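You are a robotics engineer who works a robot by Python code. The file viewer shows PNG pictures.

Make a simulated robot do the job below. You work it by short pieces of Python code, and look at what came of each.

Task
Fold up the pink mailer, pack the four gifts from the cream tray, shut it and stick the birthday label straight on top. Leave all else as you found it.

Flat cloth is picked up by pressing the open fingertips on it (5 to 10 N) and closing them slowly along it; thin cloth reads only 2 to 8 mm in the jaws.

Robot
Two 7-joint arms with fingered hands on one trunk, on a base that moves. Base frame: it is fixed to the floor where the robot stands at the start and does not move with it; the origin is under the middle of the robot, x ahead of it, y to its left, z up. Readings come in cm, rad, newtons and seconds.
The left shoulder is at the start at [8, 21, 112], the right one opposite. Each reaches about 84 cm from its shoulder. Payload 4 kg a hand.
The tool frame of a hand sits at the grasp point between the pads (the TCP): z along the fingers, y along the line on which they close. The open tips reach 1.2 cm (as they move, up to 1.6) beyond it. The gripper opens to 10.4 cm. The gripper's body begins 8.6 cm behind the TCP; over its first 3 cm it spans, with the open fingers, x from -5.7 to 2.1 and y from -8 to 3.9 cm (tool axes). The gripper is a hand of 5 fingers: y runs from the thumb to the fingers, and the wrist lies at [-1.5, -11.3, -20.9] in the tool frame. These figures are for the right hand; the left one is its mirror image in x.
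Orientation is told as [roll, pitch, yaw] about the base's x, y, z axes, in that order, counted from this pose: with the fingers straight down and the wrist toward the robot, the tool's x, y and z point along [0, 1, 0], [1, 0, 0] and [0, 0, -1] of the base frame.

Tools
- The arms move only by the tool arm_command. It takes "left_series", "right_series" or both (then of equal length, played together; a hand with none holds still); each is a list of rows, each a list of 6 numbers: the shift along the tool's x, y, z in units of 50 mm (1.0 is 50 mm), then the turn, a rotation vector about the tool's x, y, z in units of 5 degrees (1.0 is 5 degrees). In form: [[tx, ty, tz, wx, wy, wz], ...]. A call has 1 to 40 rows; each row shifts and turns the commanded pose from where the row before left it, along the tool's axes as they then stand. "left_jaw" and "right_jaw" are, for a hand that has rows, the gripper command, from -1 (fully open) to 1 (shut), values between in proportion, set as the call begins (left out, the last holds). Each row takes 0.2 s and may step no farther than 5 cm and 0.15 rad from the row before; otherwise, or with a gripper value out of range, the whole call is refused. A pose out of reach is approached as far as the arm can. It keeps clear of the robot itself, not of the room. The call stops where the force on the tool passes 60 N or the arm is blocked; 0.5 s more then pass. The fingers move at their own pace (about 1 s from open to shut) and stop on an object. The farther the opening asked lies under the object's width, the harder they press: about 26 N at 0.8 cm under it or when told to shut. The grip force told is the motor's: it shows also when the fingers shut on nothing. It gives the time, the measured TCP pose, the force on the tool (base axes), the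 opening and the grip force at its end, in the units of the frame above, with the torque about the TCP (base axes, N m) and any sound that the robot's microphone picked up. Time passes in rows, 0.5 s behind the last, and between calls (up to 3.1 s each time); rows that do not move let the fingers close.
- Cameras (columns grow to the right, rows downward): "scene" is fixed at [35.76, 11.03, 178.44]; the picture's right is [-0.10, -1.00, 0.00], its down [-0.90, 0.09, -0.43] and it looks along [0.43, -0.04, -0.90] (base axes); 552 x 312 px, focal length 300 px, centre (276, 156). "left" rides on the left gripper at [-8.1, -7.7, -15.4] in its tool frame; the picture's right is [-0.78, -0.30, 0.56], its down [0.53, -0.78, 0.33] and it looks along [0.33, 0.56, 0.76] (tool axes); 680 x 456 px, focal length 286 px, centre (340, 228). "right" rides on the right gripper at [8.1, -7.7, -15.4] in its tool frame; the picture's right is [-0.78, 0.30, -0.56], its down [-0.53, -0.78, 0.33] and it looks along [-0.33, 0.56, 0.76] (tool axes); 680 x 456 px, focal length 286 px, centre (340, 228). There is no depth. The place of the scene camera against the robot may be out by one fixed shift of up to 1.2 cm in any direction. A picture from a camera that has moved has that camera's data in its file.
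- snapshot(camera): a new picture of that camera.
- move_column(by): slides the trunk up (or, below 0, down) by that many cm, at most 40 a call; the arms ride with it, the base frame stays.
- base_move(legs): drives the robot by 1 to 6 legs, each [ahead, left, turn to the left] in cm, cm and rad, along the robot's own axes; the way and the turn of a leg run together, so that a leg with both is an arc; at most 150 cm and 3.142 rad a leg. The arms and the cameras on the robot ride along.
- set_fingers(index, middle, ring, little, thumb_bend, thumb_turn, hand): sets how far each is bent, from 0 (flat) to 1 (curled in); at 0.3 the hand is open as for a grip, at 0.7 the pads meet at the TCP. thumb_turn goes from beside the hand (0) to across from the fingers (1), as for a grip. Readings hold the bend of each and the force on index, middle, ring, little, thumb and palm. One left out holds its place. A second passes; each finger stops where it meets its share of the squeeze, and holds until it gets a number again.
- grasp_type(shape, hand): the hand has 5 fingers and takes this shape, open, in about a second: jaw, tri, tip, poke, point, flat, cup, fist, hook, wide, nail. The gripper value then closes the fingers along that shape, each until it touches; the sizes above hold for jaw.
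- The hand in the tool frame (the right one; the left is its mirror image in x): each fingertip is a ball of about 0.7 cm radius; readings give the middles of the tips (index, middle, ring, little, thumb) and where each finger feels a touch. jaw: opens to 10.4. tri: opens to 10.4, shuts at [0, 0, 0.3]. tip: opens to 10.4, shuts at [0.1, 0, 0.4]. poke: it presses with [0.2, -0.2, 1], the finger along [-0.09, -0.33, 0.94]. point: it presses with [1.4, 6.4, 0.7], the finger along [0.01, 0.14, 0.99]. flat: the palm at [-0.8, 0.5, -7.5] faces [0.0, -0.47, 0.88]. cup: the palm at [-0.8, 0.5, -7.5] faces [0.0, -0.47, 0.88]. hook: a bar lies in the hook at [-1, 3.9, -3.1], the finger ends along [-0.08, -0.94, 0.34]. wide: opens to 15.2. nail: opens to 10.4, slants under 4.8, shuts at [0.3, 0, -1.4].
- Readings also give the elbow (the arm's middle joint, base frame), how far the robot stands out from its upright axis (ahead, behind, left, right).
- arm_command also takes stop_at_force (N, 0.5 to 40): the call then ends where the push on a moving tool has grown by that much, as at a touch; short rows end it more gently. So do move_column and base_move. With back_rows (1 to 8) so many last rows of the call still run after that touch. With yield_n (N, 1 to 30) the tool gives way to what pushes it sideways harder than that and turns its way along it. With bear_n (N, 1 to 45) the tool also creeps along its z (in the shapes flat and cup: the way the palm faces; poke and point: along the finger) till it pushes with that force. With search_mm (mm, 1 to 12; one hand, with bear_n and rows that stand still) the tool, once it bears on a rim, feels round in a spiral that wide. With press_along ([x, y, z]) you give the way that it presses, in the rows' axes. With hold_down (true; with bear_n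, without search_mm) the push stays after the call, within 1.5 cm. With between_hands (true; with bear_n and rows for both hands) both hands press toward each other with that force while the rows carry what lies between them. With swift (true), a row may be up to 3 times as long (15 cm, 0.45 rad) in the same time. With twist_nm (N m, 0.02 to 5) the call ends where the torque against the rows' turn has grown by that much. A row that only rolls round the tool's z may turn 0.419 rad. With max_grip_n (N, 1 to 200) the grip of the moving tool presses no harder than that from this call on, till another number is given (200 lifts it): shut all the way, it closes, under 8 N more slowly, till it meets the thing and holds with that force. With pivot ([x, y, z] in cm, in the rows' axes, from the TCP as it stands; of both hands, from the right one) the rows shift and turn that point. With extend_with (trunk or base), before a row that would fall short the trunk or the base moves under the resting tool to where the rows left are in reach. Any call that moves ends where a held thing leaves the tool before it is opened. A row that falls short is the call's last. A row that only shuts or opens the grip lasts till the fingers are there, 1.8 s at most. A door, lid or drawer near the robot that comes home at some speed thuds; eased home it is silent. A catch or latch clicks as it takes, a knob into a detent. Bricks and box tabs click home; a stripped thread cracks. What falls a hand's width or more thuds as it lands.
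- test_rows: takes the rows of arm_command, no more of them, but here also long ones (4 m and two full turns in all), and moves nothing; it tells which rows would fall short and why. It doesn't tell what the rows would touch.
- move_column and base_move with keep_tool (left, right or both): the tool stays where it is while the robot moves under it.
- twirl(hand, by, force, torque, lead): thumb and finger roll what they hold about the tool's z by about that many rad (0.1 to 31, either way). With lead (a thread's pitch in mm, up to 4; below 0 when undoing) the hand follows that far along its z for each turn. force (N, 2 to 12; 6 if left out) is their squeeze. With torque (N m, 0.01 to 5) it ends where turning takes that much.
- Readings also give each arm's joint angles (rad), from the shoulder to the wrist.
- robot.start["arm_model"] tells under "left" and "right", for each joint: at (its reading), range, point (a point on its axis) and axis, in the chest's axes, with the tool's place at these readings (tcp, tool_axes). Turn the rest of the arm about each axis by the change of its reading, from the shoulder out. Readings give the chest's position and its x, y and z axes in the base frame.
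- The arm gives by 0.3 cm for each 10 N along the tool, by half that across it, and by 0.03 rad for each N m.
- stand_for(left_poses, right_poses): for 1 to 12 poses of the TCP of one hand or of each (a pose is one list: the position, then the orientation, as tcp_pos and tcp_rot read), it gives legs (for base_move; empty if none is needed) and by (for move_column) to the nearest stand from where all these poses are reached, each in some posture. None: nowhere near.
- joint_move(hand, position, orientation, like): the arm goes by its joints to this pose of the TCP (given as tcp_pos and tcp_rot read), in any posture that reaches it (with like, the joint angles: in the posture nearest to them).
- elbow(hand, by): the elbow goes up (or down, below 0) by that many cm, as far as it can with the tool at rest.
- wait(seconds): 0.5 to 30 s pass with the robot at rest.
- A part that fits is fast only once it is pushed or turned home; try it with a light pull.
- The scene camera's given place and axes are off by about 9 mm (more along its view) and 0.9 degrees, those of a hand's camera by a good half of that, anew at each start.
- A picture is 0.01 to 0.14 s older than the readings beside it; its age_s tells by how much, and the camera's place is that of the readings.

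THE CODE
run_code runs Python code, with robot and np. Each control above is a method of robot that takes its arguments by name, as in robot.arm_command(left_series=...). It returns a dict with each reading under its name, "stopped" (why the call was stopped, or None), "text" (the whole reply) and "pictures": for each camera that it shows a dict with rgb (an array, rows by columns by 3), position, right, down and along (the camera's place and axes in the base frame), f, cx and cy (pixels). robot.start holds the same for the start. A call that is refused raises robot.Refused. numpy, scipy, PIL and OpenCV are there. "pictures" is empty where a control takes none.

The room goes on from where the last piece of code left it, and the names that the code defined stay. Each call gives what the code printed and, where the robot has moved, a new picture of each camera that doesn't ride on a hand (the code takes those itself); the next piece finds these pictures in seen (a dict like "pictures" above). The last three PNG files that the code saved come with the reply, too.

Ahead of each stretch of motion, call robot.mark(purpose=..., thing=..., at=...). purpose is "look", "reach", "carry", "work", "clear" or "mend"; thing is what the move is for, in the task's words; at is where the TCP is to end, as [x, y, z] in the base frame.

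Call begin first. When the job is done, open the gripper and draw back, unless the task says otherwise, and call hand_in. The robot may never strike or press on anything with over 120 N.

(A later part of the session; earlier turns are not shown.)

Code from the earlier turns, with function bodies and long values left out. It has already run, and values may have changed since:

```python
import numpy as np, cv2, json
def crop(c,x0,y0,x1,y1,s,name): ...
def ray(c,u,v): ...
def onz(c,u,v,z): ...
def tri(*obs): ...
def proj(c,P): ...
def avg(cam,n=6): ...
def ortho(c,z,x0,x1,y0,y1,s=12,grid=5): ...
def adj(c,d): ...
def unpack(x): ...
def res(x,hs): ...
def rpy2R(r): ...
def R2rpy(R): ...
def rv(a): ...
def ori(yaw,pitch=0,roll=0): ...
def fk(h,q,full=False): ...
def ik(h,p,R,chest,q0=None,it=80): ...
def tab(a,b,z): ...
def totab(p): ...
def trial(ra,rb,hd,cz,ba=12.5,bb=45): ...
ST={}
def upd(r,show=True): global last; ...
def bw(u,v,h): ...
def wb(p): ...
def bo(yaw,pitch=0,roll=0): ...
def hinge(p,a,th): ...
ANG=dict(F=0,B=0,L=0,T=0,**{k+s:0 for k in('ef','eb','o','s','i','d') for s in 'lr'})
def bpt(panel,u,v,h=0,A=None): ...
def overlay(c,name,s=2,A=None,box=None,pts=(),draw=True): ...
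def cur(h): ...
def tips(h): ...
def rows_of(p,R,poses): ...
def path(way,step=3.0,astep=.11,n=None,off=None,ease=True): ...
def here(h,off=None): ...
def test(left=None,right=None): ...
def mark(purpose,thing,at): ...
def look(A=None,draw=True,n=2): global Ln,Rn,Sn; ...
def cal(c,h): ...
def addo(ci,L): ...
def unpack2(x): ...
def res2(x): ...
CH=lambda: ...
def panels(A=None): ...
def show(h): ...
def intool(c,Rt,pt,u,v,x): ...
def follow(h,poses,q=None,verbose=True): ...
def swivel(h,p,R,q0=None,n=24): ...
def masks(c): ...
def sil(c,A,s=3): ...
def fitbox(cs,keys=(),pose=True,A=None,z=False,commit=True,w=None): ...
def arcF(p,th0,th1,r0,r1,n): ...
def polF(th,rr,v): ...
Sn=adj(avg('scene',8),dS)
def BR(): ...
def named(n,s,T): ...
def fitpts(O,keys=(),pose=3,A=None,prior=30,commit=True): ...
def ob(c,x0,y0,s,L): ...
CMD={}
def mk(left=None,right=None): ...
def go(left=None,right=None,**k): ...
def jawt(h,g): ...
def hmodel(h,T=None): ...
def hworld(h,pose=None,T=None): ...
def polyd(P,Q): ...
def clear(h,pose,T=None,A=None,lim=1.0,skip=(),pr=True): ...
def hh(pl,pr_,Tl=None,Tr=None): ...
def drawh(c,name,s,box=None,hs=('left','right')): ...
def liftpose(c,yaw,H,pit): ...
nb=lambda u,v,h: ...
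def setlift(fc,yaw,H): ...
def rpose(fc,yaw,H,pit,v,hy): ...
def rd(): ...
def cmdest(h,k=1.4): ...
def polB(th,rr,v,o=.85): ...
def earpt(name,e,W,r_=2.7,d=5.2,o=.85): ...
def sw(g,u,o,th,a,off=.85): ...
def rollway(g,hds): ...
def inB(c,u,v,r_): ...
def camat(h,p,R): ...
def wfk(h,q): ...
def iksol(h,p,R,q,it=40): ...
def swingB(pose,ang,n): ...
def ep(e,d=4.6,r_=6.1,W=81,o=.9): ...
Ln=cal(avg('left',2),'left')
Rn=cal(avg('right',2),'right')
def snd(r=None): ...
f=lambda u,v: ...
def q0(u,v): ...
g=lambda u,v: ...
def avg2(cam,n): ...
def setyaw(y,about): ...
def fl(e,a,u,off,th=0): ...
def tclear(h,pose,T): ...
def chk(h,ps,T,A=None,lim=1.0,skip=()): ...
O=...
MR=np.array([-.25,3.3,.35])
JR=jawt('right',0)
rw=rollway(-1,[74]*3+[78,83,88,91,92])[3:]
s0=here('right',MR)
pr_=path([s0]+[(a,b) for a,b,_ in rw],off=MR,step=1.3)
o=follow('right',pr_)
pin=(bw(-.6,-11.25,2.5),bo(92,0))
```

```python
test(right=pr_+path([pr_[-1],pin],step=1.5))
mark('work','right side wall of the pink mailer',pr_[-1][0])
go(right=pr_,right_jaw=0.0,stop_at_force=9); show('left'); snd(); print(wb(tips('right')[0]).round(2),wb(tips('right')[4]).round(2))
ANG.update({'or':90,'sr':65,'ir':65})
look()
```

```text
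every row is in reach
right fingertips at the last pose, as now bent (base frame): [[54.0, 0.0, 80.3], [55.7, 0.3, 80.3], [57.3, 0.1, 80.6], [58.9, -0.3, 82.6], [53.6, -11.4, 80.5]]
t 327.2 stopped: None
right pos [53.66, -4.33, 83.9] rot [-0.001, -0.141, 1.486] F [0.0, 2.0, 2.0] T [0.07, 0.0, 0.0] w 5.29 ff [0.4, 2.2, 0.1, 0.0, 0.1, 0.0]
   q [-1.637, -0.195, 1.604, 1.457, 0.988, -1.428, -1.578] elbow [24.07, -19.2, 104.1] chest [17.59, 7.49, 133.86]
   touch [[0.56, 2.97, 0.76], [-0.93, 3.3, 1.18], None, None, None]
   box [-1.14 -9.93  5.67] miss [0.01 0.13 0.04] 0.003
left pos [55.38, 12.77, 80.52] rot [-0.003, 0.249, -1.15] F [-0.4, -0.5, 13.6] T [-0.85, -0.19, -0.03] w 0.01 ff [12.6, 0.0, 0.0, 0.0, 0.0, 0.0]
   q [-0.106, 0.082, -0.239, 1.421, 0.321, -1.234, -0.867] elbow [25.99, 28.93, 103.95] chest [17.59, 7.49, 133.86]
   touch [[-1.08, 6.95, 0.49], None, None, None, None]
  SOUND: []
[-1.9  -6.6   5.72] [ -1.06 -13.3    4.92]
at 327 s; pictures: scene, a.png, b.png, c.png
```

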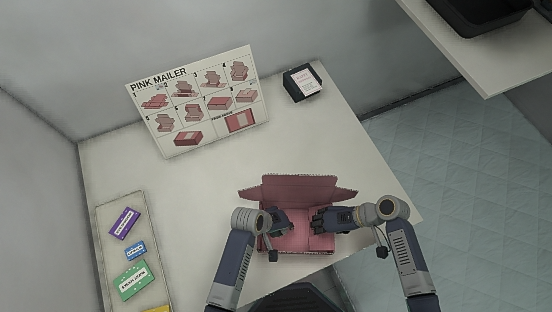

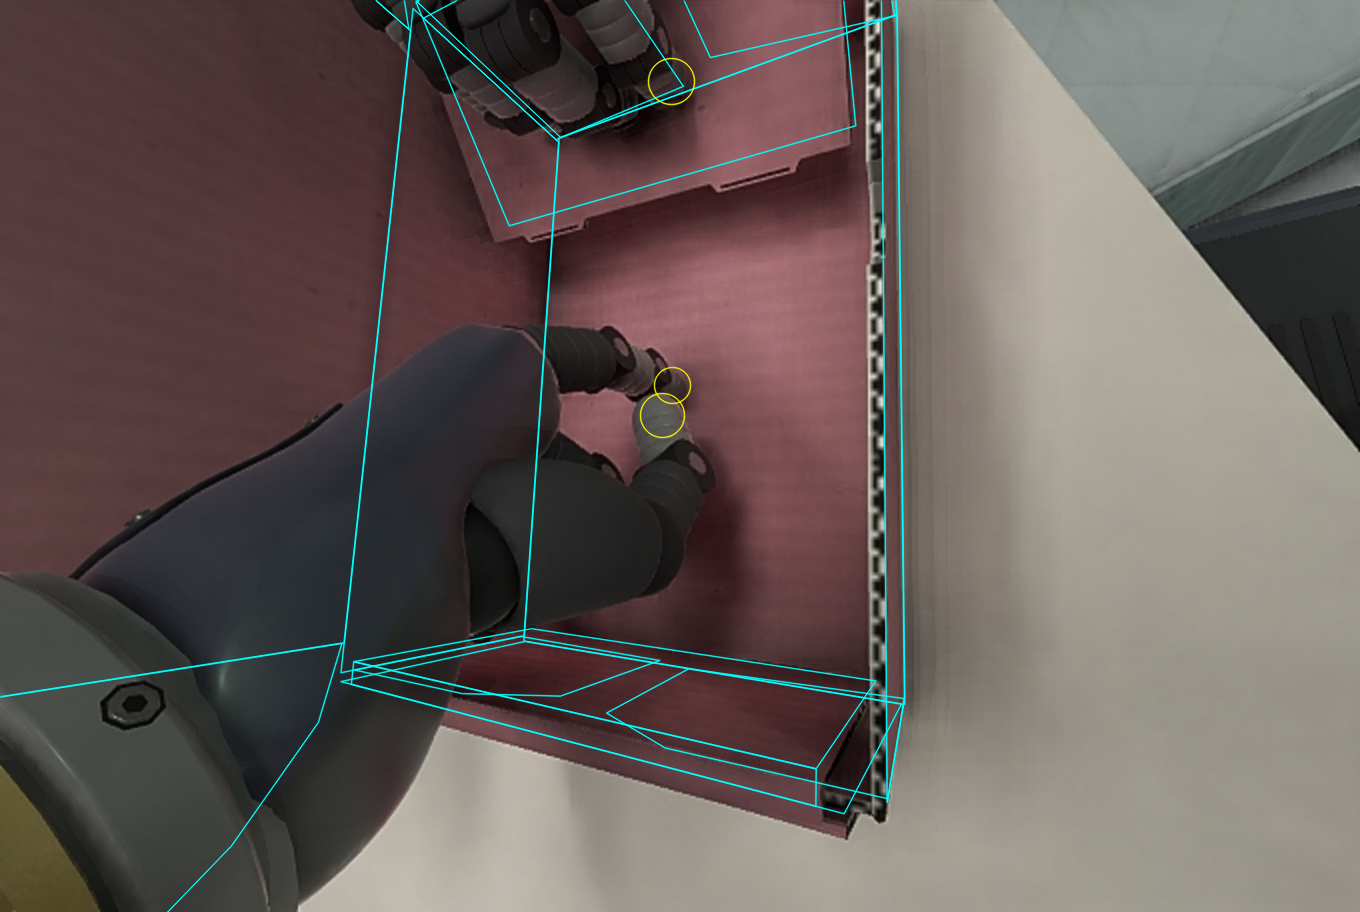

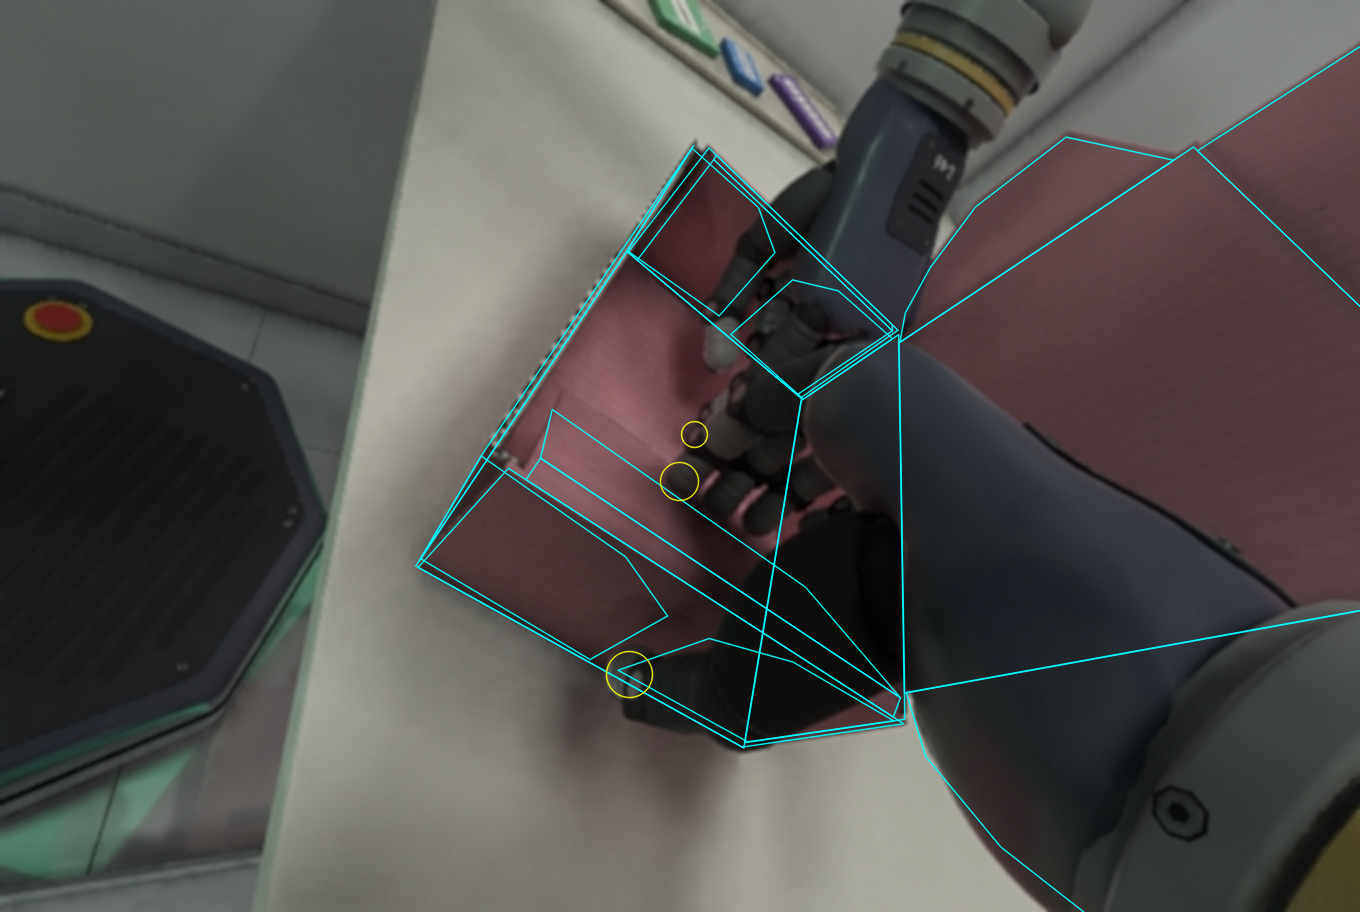

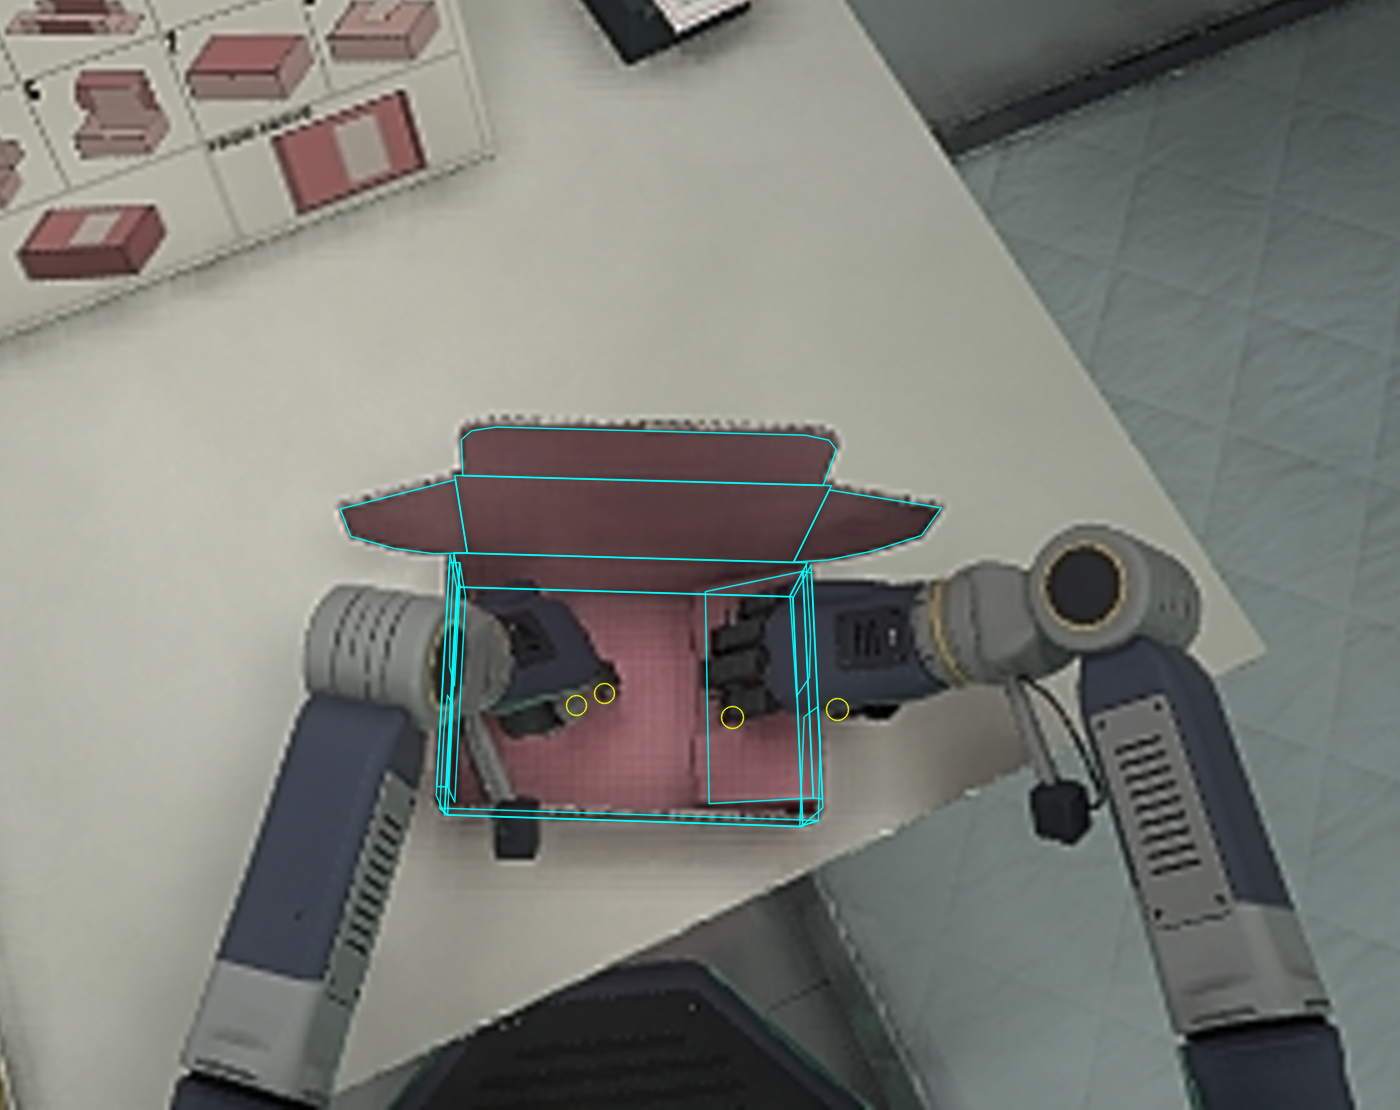

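```python
s0=cur('right')
ps=[(bw(-1.1,-10.3,5.3),bo(92,-7)),(bw(-1.05,-10.65,4.8),bo(92,-6)),(bw(-1.0,-10.85,4.1),bo(92,-4.5)),(bw(-1,-10.95,3.4),bo(92,-3)),(bw(-1,-11.0,2.9),bo(92,-1.5)),(bw(-1,-11.0,2.6),bo(92,0))]
mark('work','right side wall of the pink mailer',ps[-1][0])
go(right=ps,right_jaw=0.68,stop_at_force=9); show('left'); snd(); print(np.array([wb(t) for t in tips('right')]).round(2))
ANG.update({'or':90,'sr':86,'ir':86})
look()
```

```text
t 329.1 stopped: None
right pos [53.66, -5.32, 80.89] rot [-0.001, 0.002, 1.482] F [-0.1, 1.5, 1.6] T [0.01, 0.01, 0.0] w 3.17 ff [3.3, 1.3, 0.0, 0.1, 3.2, 0.0]
   q [-1.712, -0.213, 1.583, 1.414, 0.867, -1.339, -1.517] elbow [24.32, -19.76, 104.5] chest [17.57, 7.47, 133.86]
   touch [[0.65, 1.97, 0.5], [-0.99, 2.04, 0.42], None, None, [0.06, -0.66, 0.21]]
   box [ -1.02 -10.91   2.66] miss [-0.01  0.09  0.06] 0.003
left pos [55.39, 12.74, 80.52] rot [-0.001, 0.249, -1.147] F [0.3, -1.5, 12.1] T [-0.88, -0.23, 0.02] w 9.6 ff [12.6, 0.1, 0.0, 0.0, 0.0, 0.0]
   q [-0.106, 0.082, -0.239, 1.419, 0.321, -1.232, -0.866] elbow [25.99, 28.93, 103.95] chest [17.57, 7.47, 133.86]
   touch [[-1.1, 6.9, 0.51], None, None, None, None]
  SOUND: []
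[[ -1.74  -8.48   2.39]
 [ -0.05  -8.27   2.3 ]
 [  1.54  -8.34   2.67]
 [  3.12  -8.35   3.88]
 [ -0.99 -12.22   2.57]]
at 329 s; pictures: scene, a.png, b.png, c.png
```

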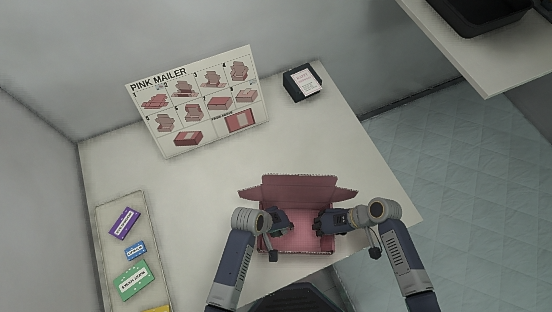

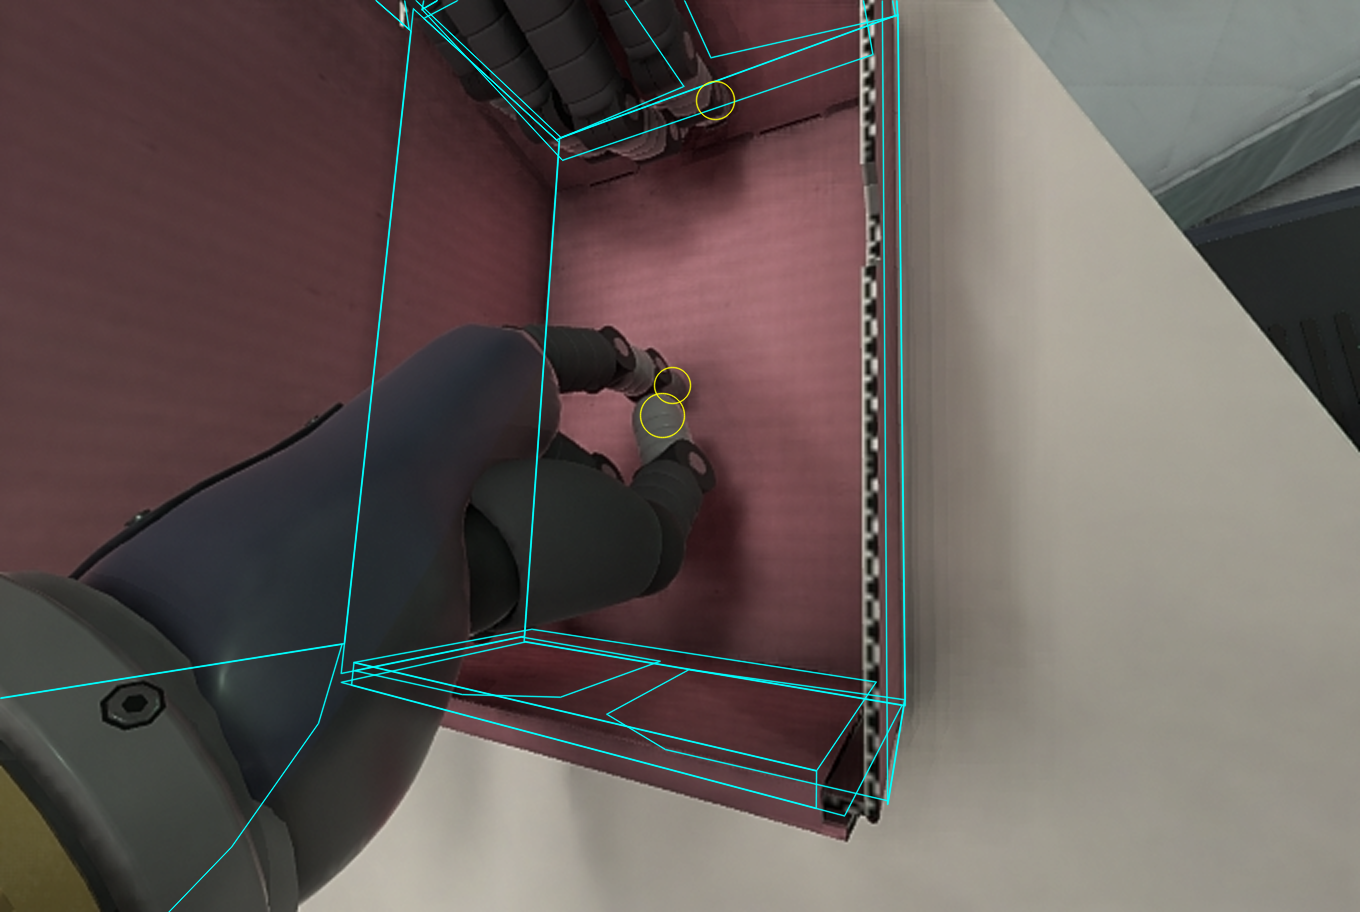

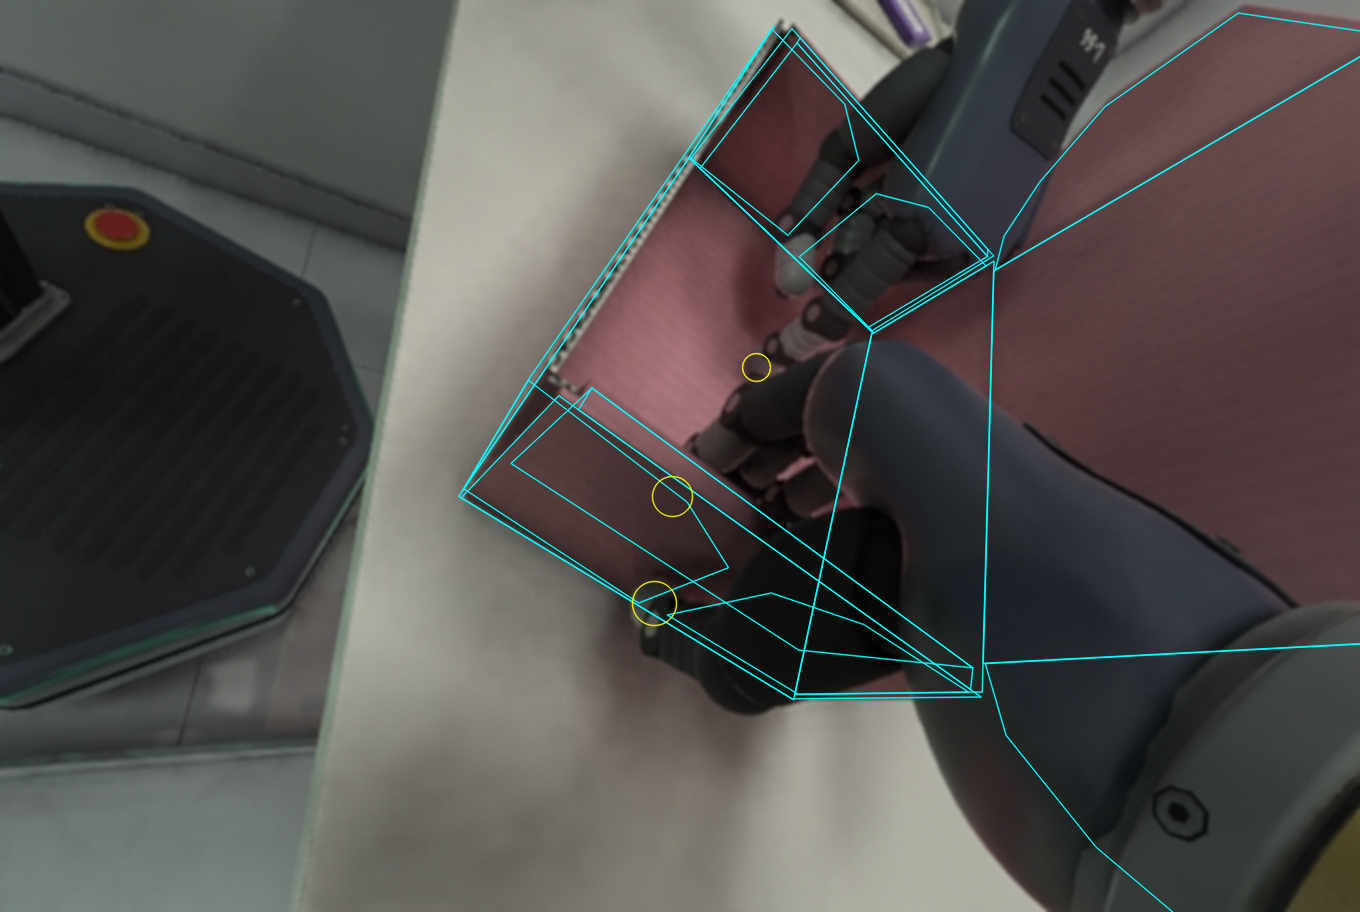

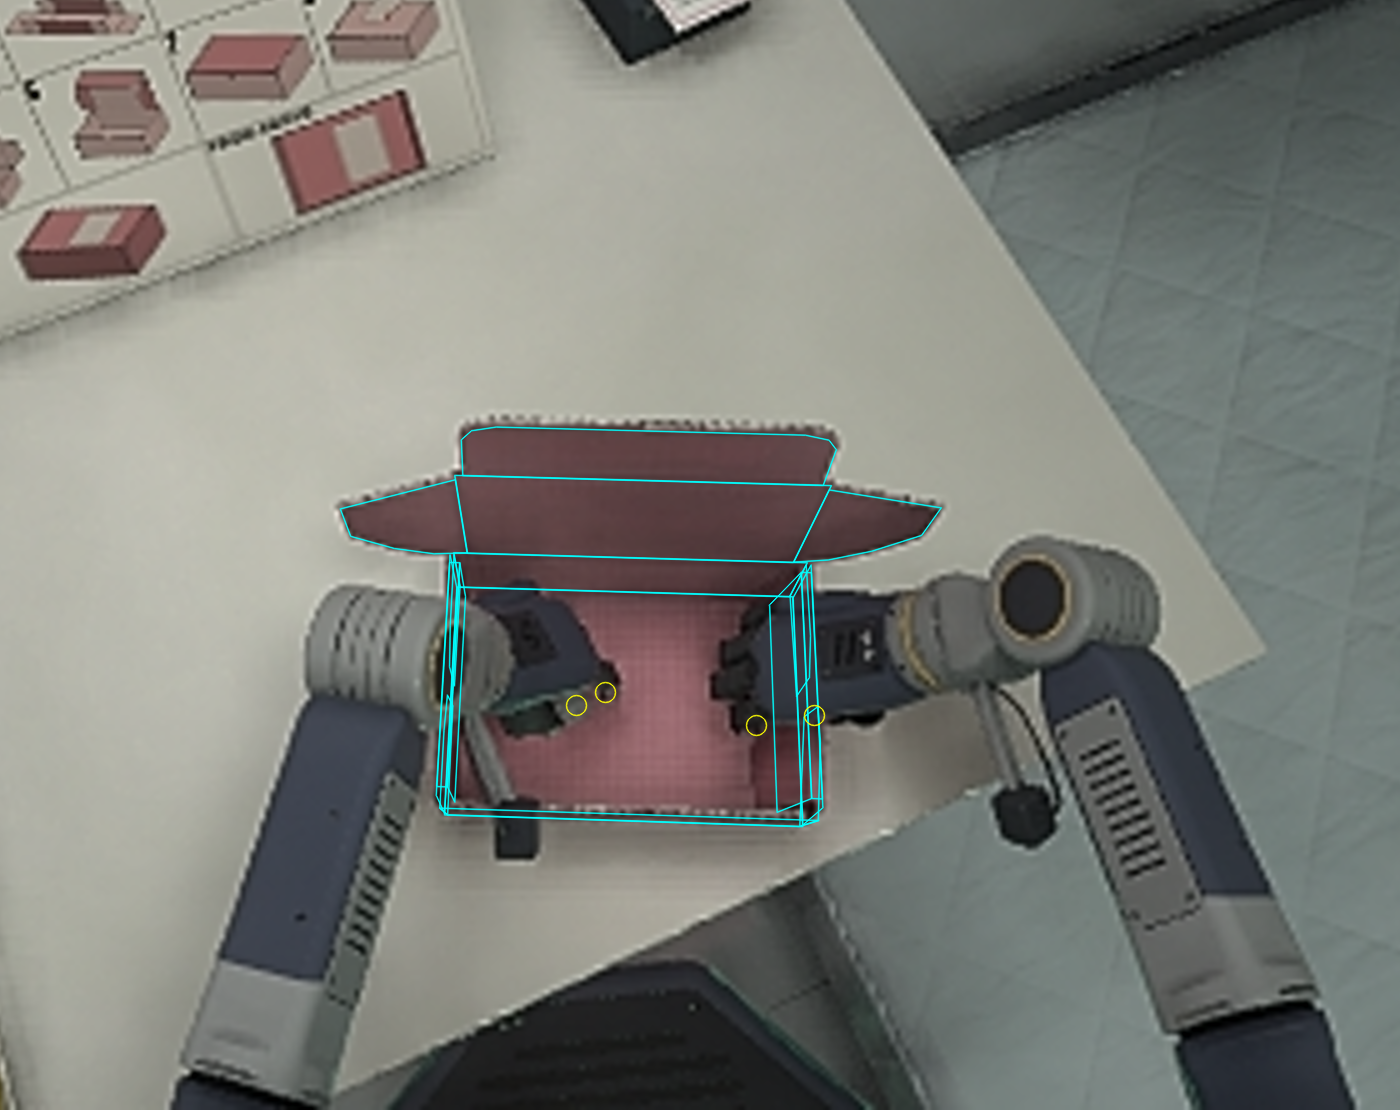

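```python
ps=[(bw(-1,-11.0,2.55),bo(91.5,0)),(bw(-1,-11.08,2.45),bo(91,0))]
ps+=[ps[-1]]*5
mark('work','right side wall of the pink mailer',ps[-1][0])
go(right=ps,right_jaw=1,max_grip_n=8); show('left'); snd(); print(np.array([wb(t) for t in tips('right')]).round(2))
ANG.update({'or':90,'sr':90,'ir':90,'F':88,'efr':90,'ebr':90})
look()
```

```text
t 330.9 stopped: None
right pos [53.71, -5.42, 81.0] rot [-0.002, -0.007, 1.468] F [-0.3, 5.4, 5.9] T [0.11, 0.0, 0.07] w 3.02 ff [4.5, 2.6, 1.5, 0.0, 3.6, 0.1]
   q [-1.677, -0.204, 1.569, 1.412, 0.869, -1.339, -1.525] elbow [24.19, -19.61, 104.29] chest [17.56, 7.54, 133.86]
   touch [[0.55, 1.97, 0.42], [-1.15, 2.06, 0.48], [-2.73, 1.89, 0.21], None, [0.06, -0.55, 0.17]]
   box [ -0.96 -11.     2.77] miss [0.05 0.07 0.32] 0.008
left pos [55.37, 12.8, 80.51] rot [-0.003, 0.249, -1.147] F [0.7, -1.6, 11.5] T [-0.79, -0.13, -0.01] w 0.0 ff [11.6, 0.0, 0.0, 0.0, 0.0, 0.0]
   q [-0.106, 0.082, -0.239, 1.419, 0.321, -1.232, -0.866] elbow [25.99, 28.93, 103.95] chest [17.56, 7.54, 133.86]
   touch [[-1.05, 7.03, 0.5], None, None, None, None]
  SOUND: []
[[ -1.66  -8.58   2.33]
 [  0.08  -8.5    2.42]
 [  1.68  -8.6    2.8 ]
 [  3.27  -8.7    3.96]
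 [ -1.05 -12.23   2.7 ]]
at 331 s; pictures: scene, a.png, b.png, c.png
```

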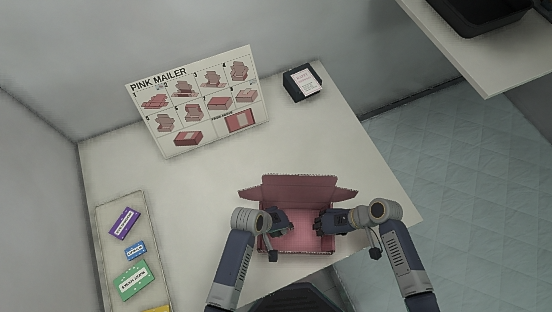

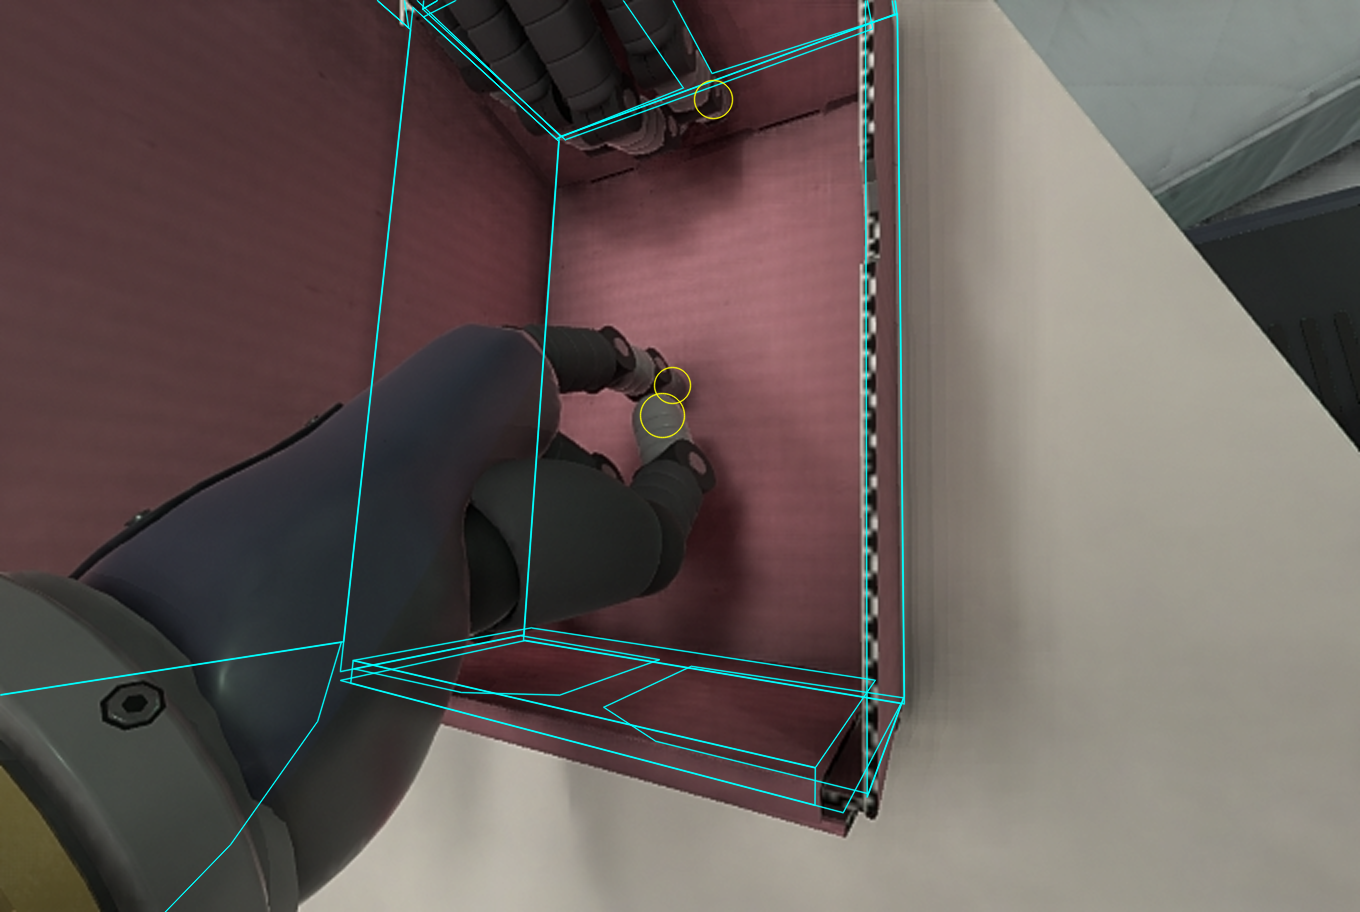

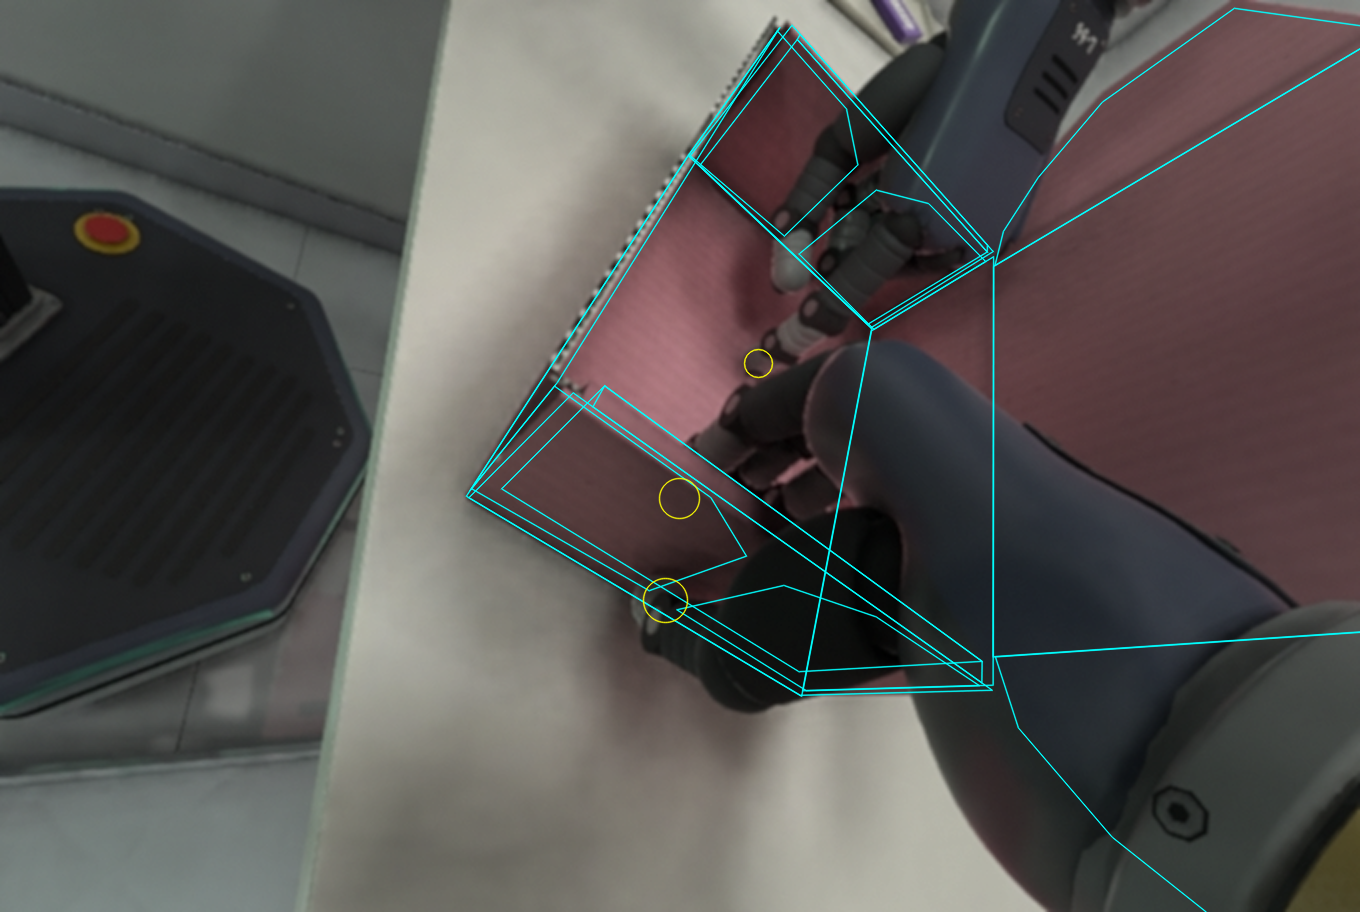

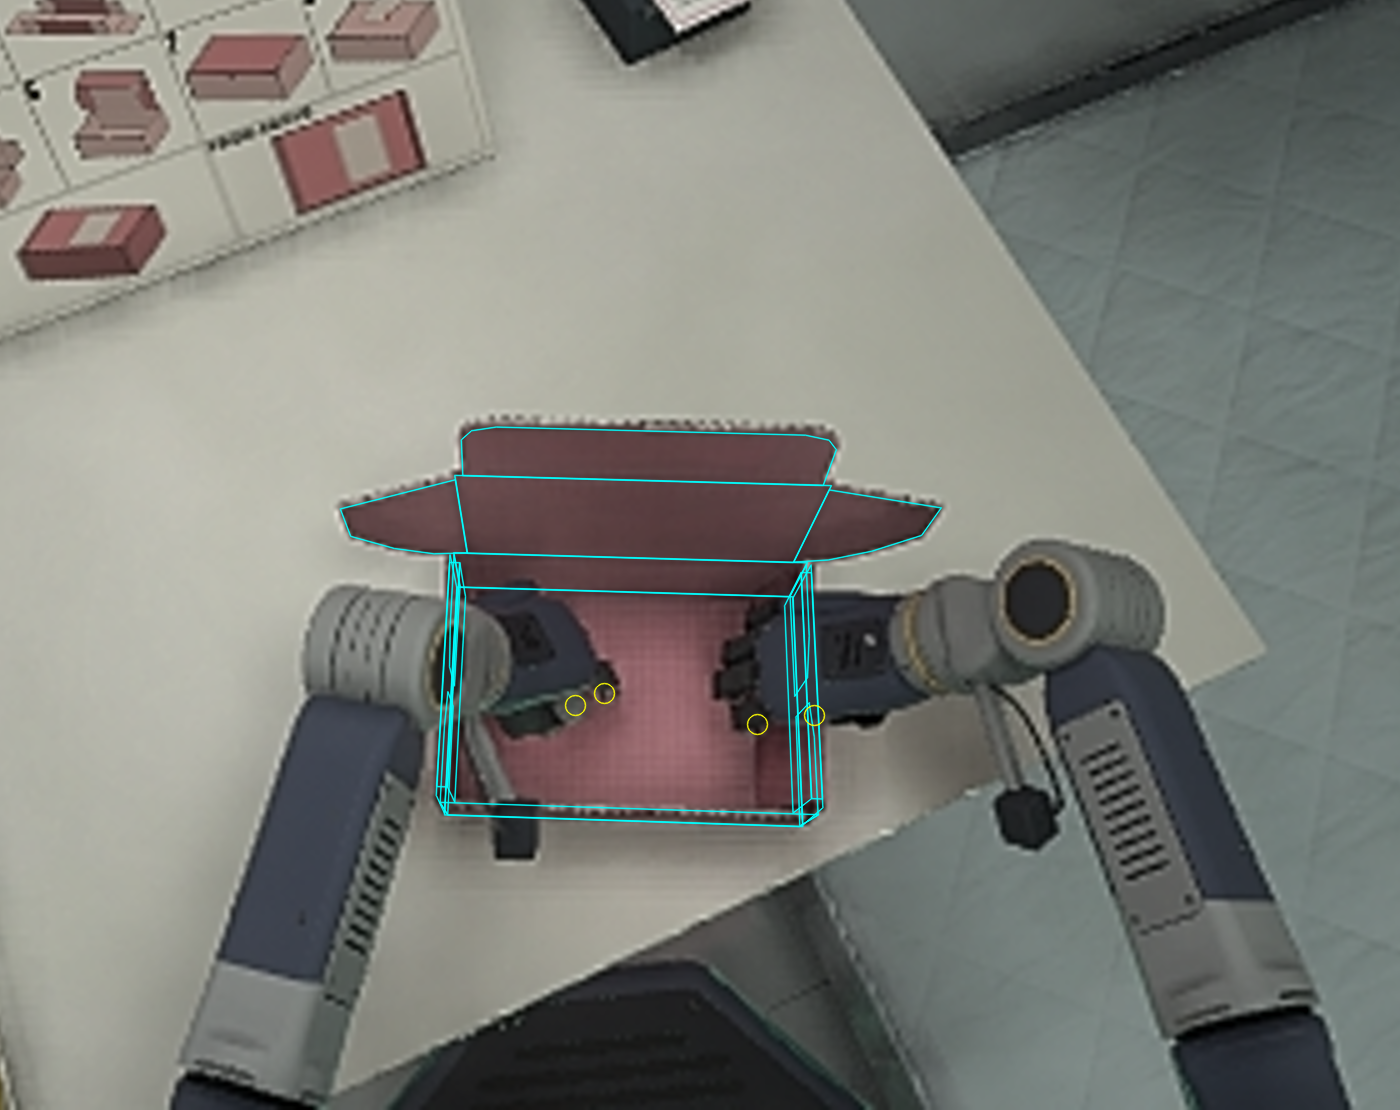

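```python
CMD['right']=ps[-1]
ps=[(bw(-1,-11.05,2.68),bo(91,0))]*8
go(right=ps,right_jaw=1,max_grip_n=24); show('left'); snd(); print(np.array([wb(t) for t in tips('right')]).round(2),ST['right_finger_force'])
look(draw=False)
```

```text
t 332.9 stopped: None
right pos [53.67, -5.95, 80.78] rot [0.0, 0.001, 1.467] F [-2.0, -4.2, 1.4] T [0.01, 0.02, 0.01] w 1.47 ff [8.8, 3.7, 0.5, 0.1, 17.6, 0.0]
   q [-1.679, -0.209, 1.573, 1.414, 0.864, -1.34, -1.522] elbow [24.13, -19.84, 104.39] chest [17.58, 7.48, 133.76]
   touch [[0.54, 0.98, 0.28], [-1.14, 0.98, 0.32], [-2.68, 0.97, -0.14], None, [0.13, 0.12, -0.06]]
   box [ -0.94 -11.53   2.55] miss [ 0.   -0.49 -0.13] 0.001
left pos [55.4, 12.81, 80.53] rot [0.001, 0.251, -1.146] F [1.1, 0.7, 13.3] T [-0.81, -0.21, 0.07] w 9.6 ff [13.1, 0.0, 0.0, 0.0, 0.1, 0.0]
   q [-0.106, 0.084, -0.237, 1.419, 0.318, -1.234, -0.864] elbow [25.99, 28.93, 103.95] chest [17.58, 7.48, 133.76]
   touch [[-1.09, 6.7, 0.63], None, None, None, None]
  SOUND: []
[[ -1.67  -9.96   2.24]
 [  0.14 -10.     2.24]
 [  1.78  -9.89   2.56]
 [  3.38  -9.84   3.79]
 [ -1.08 -12.     2.56]] 24.1
at 333 s; pictures: scene, a.png, b.png, c.png
```

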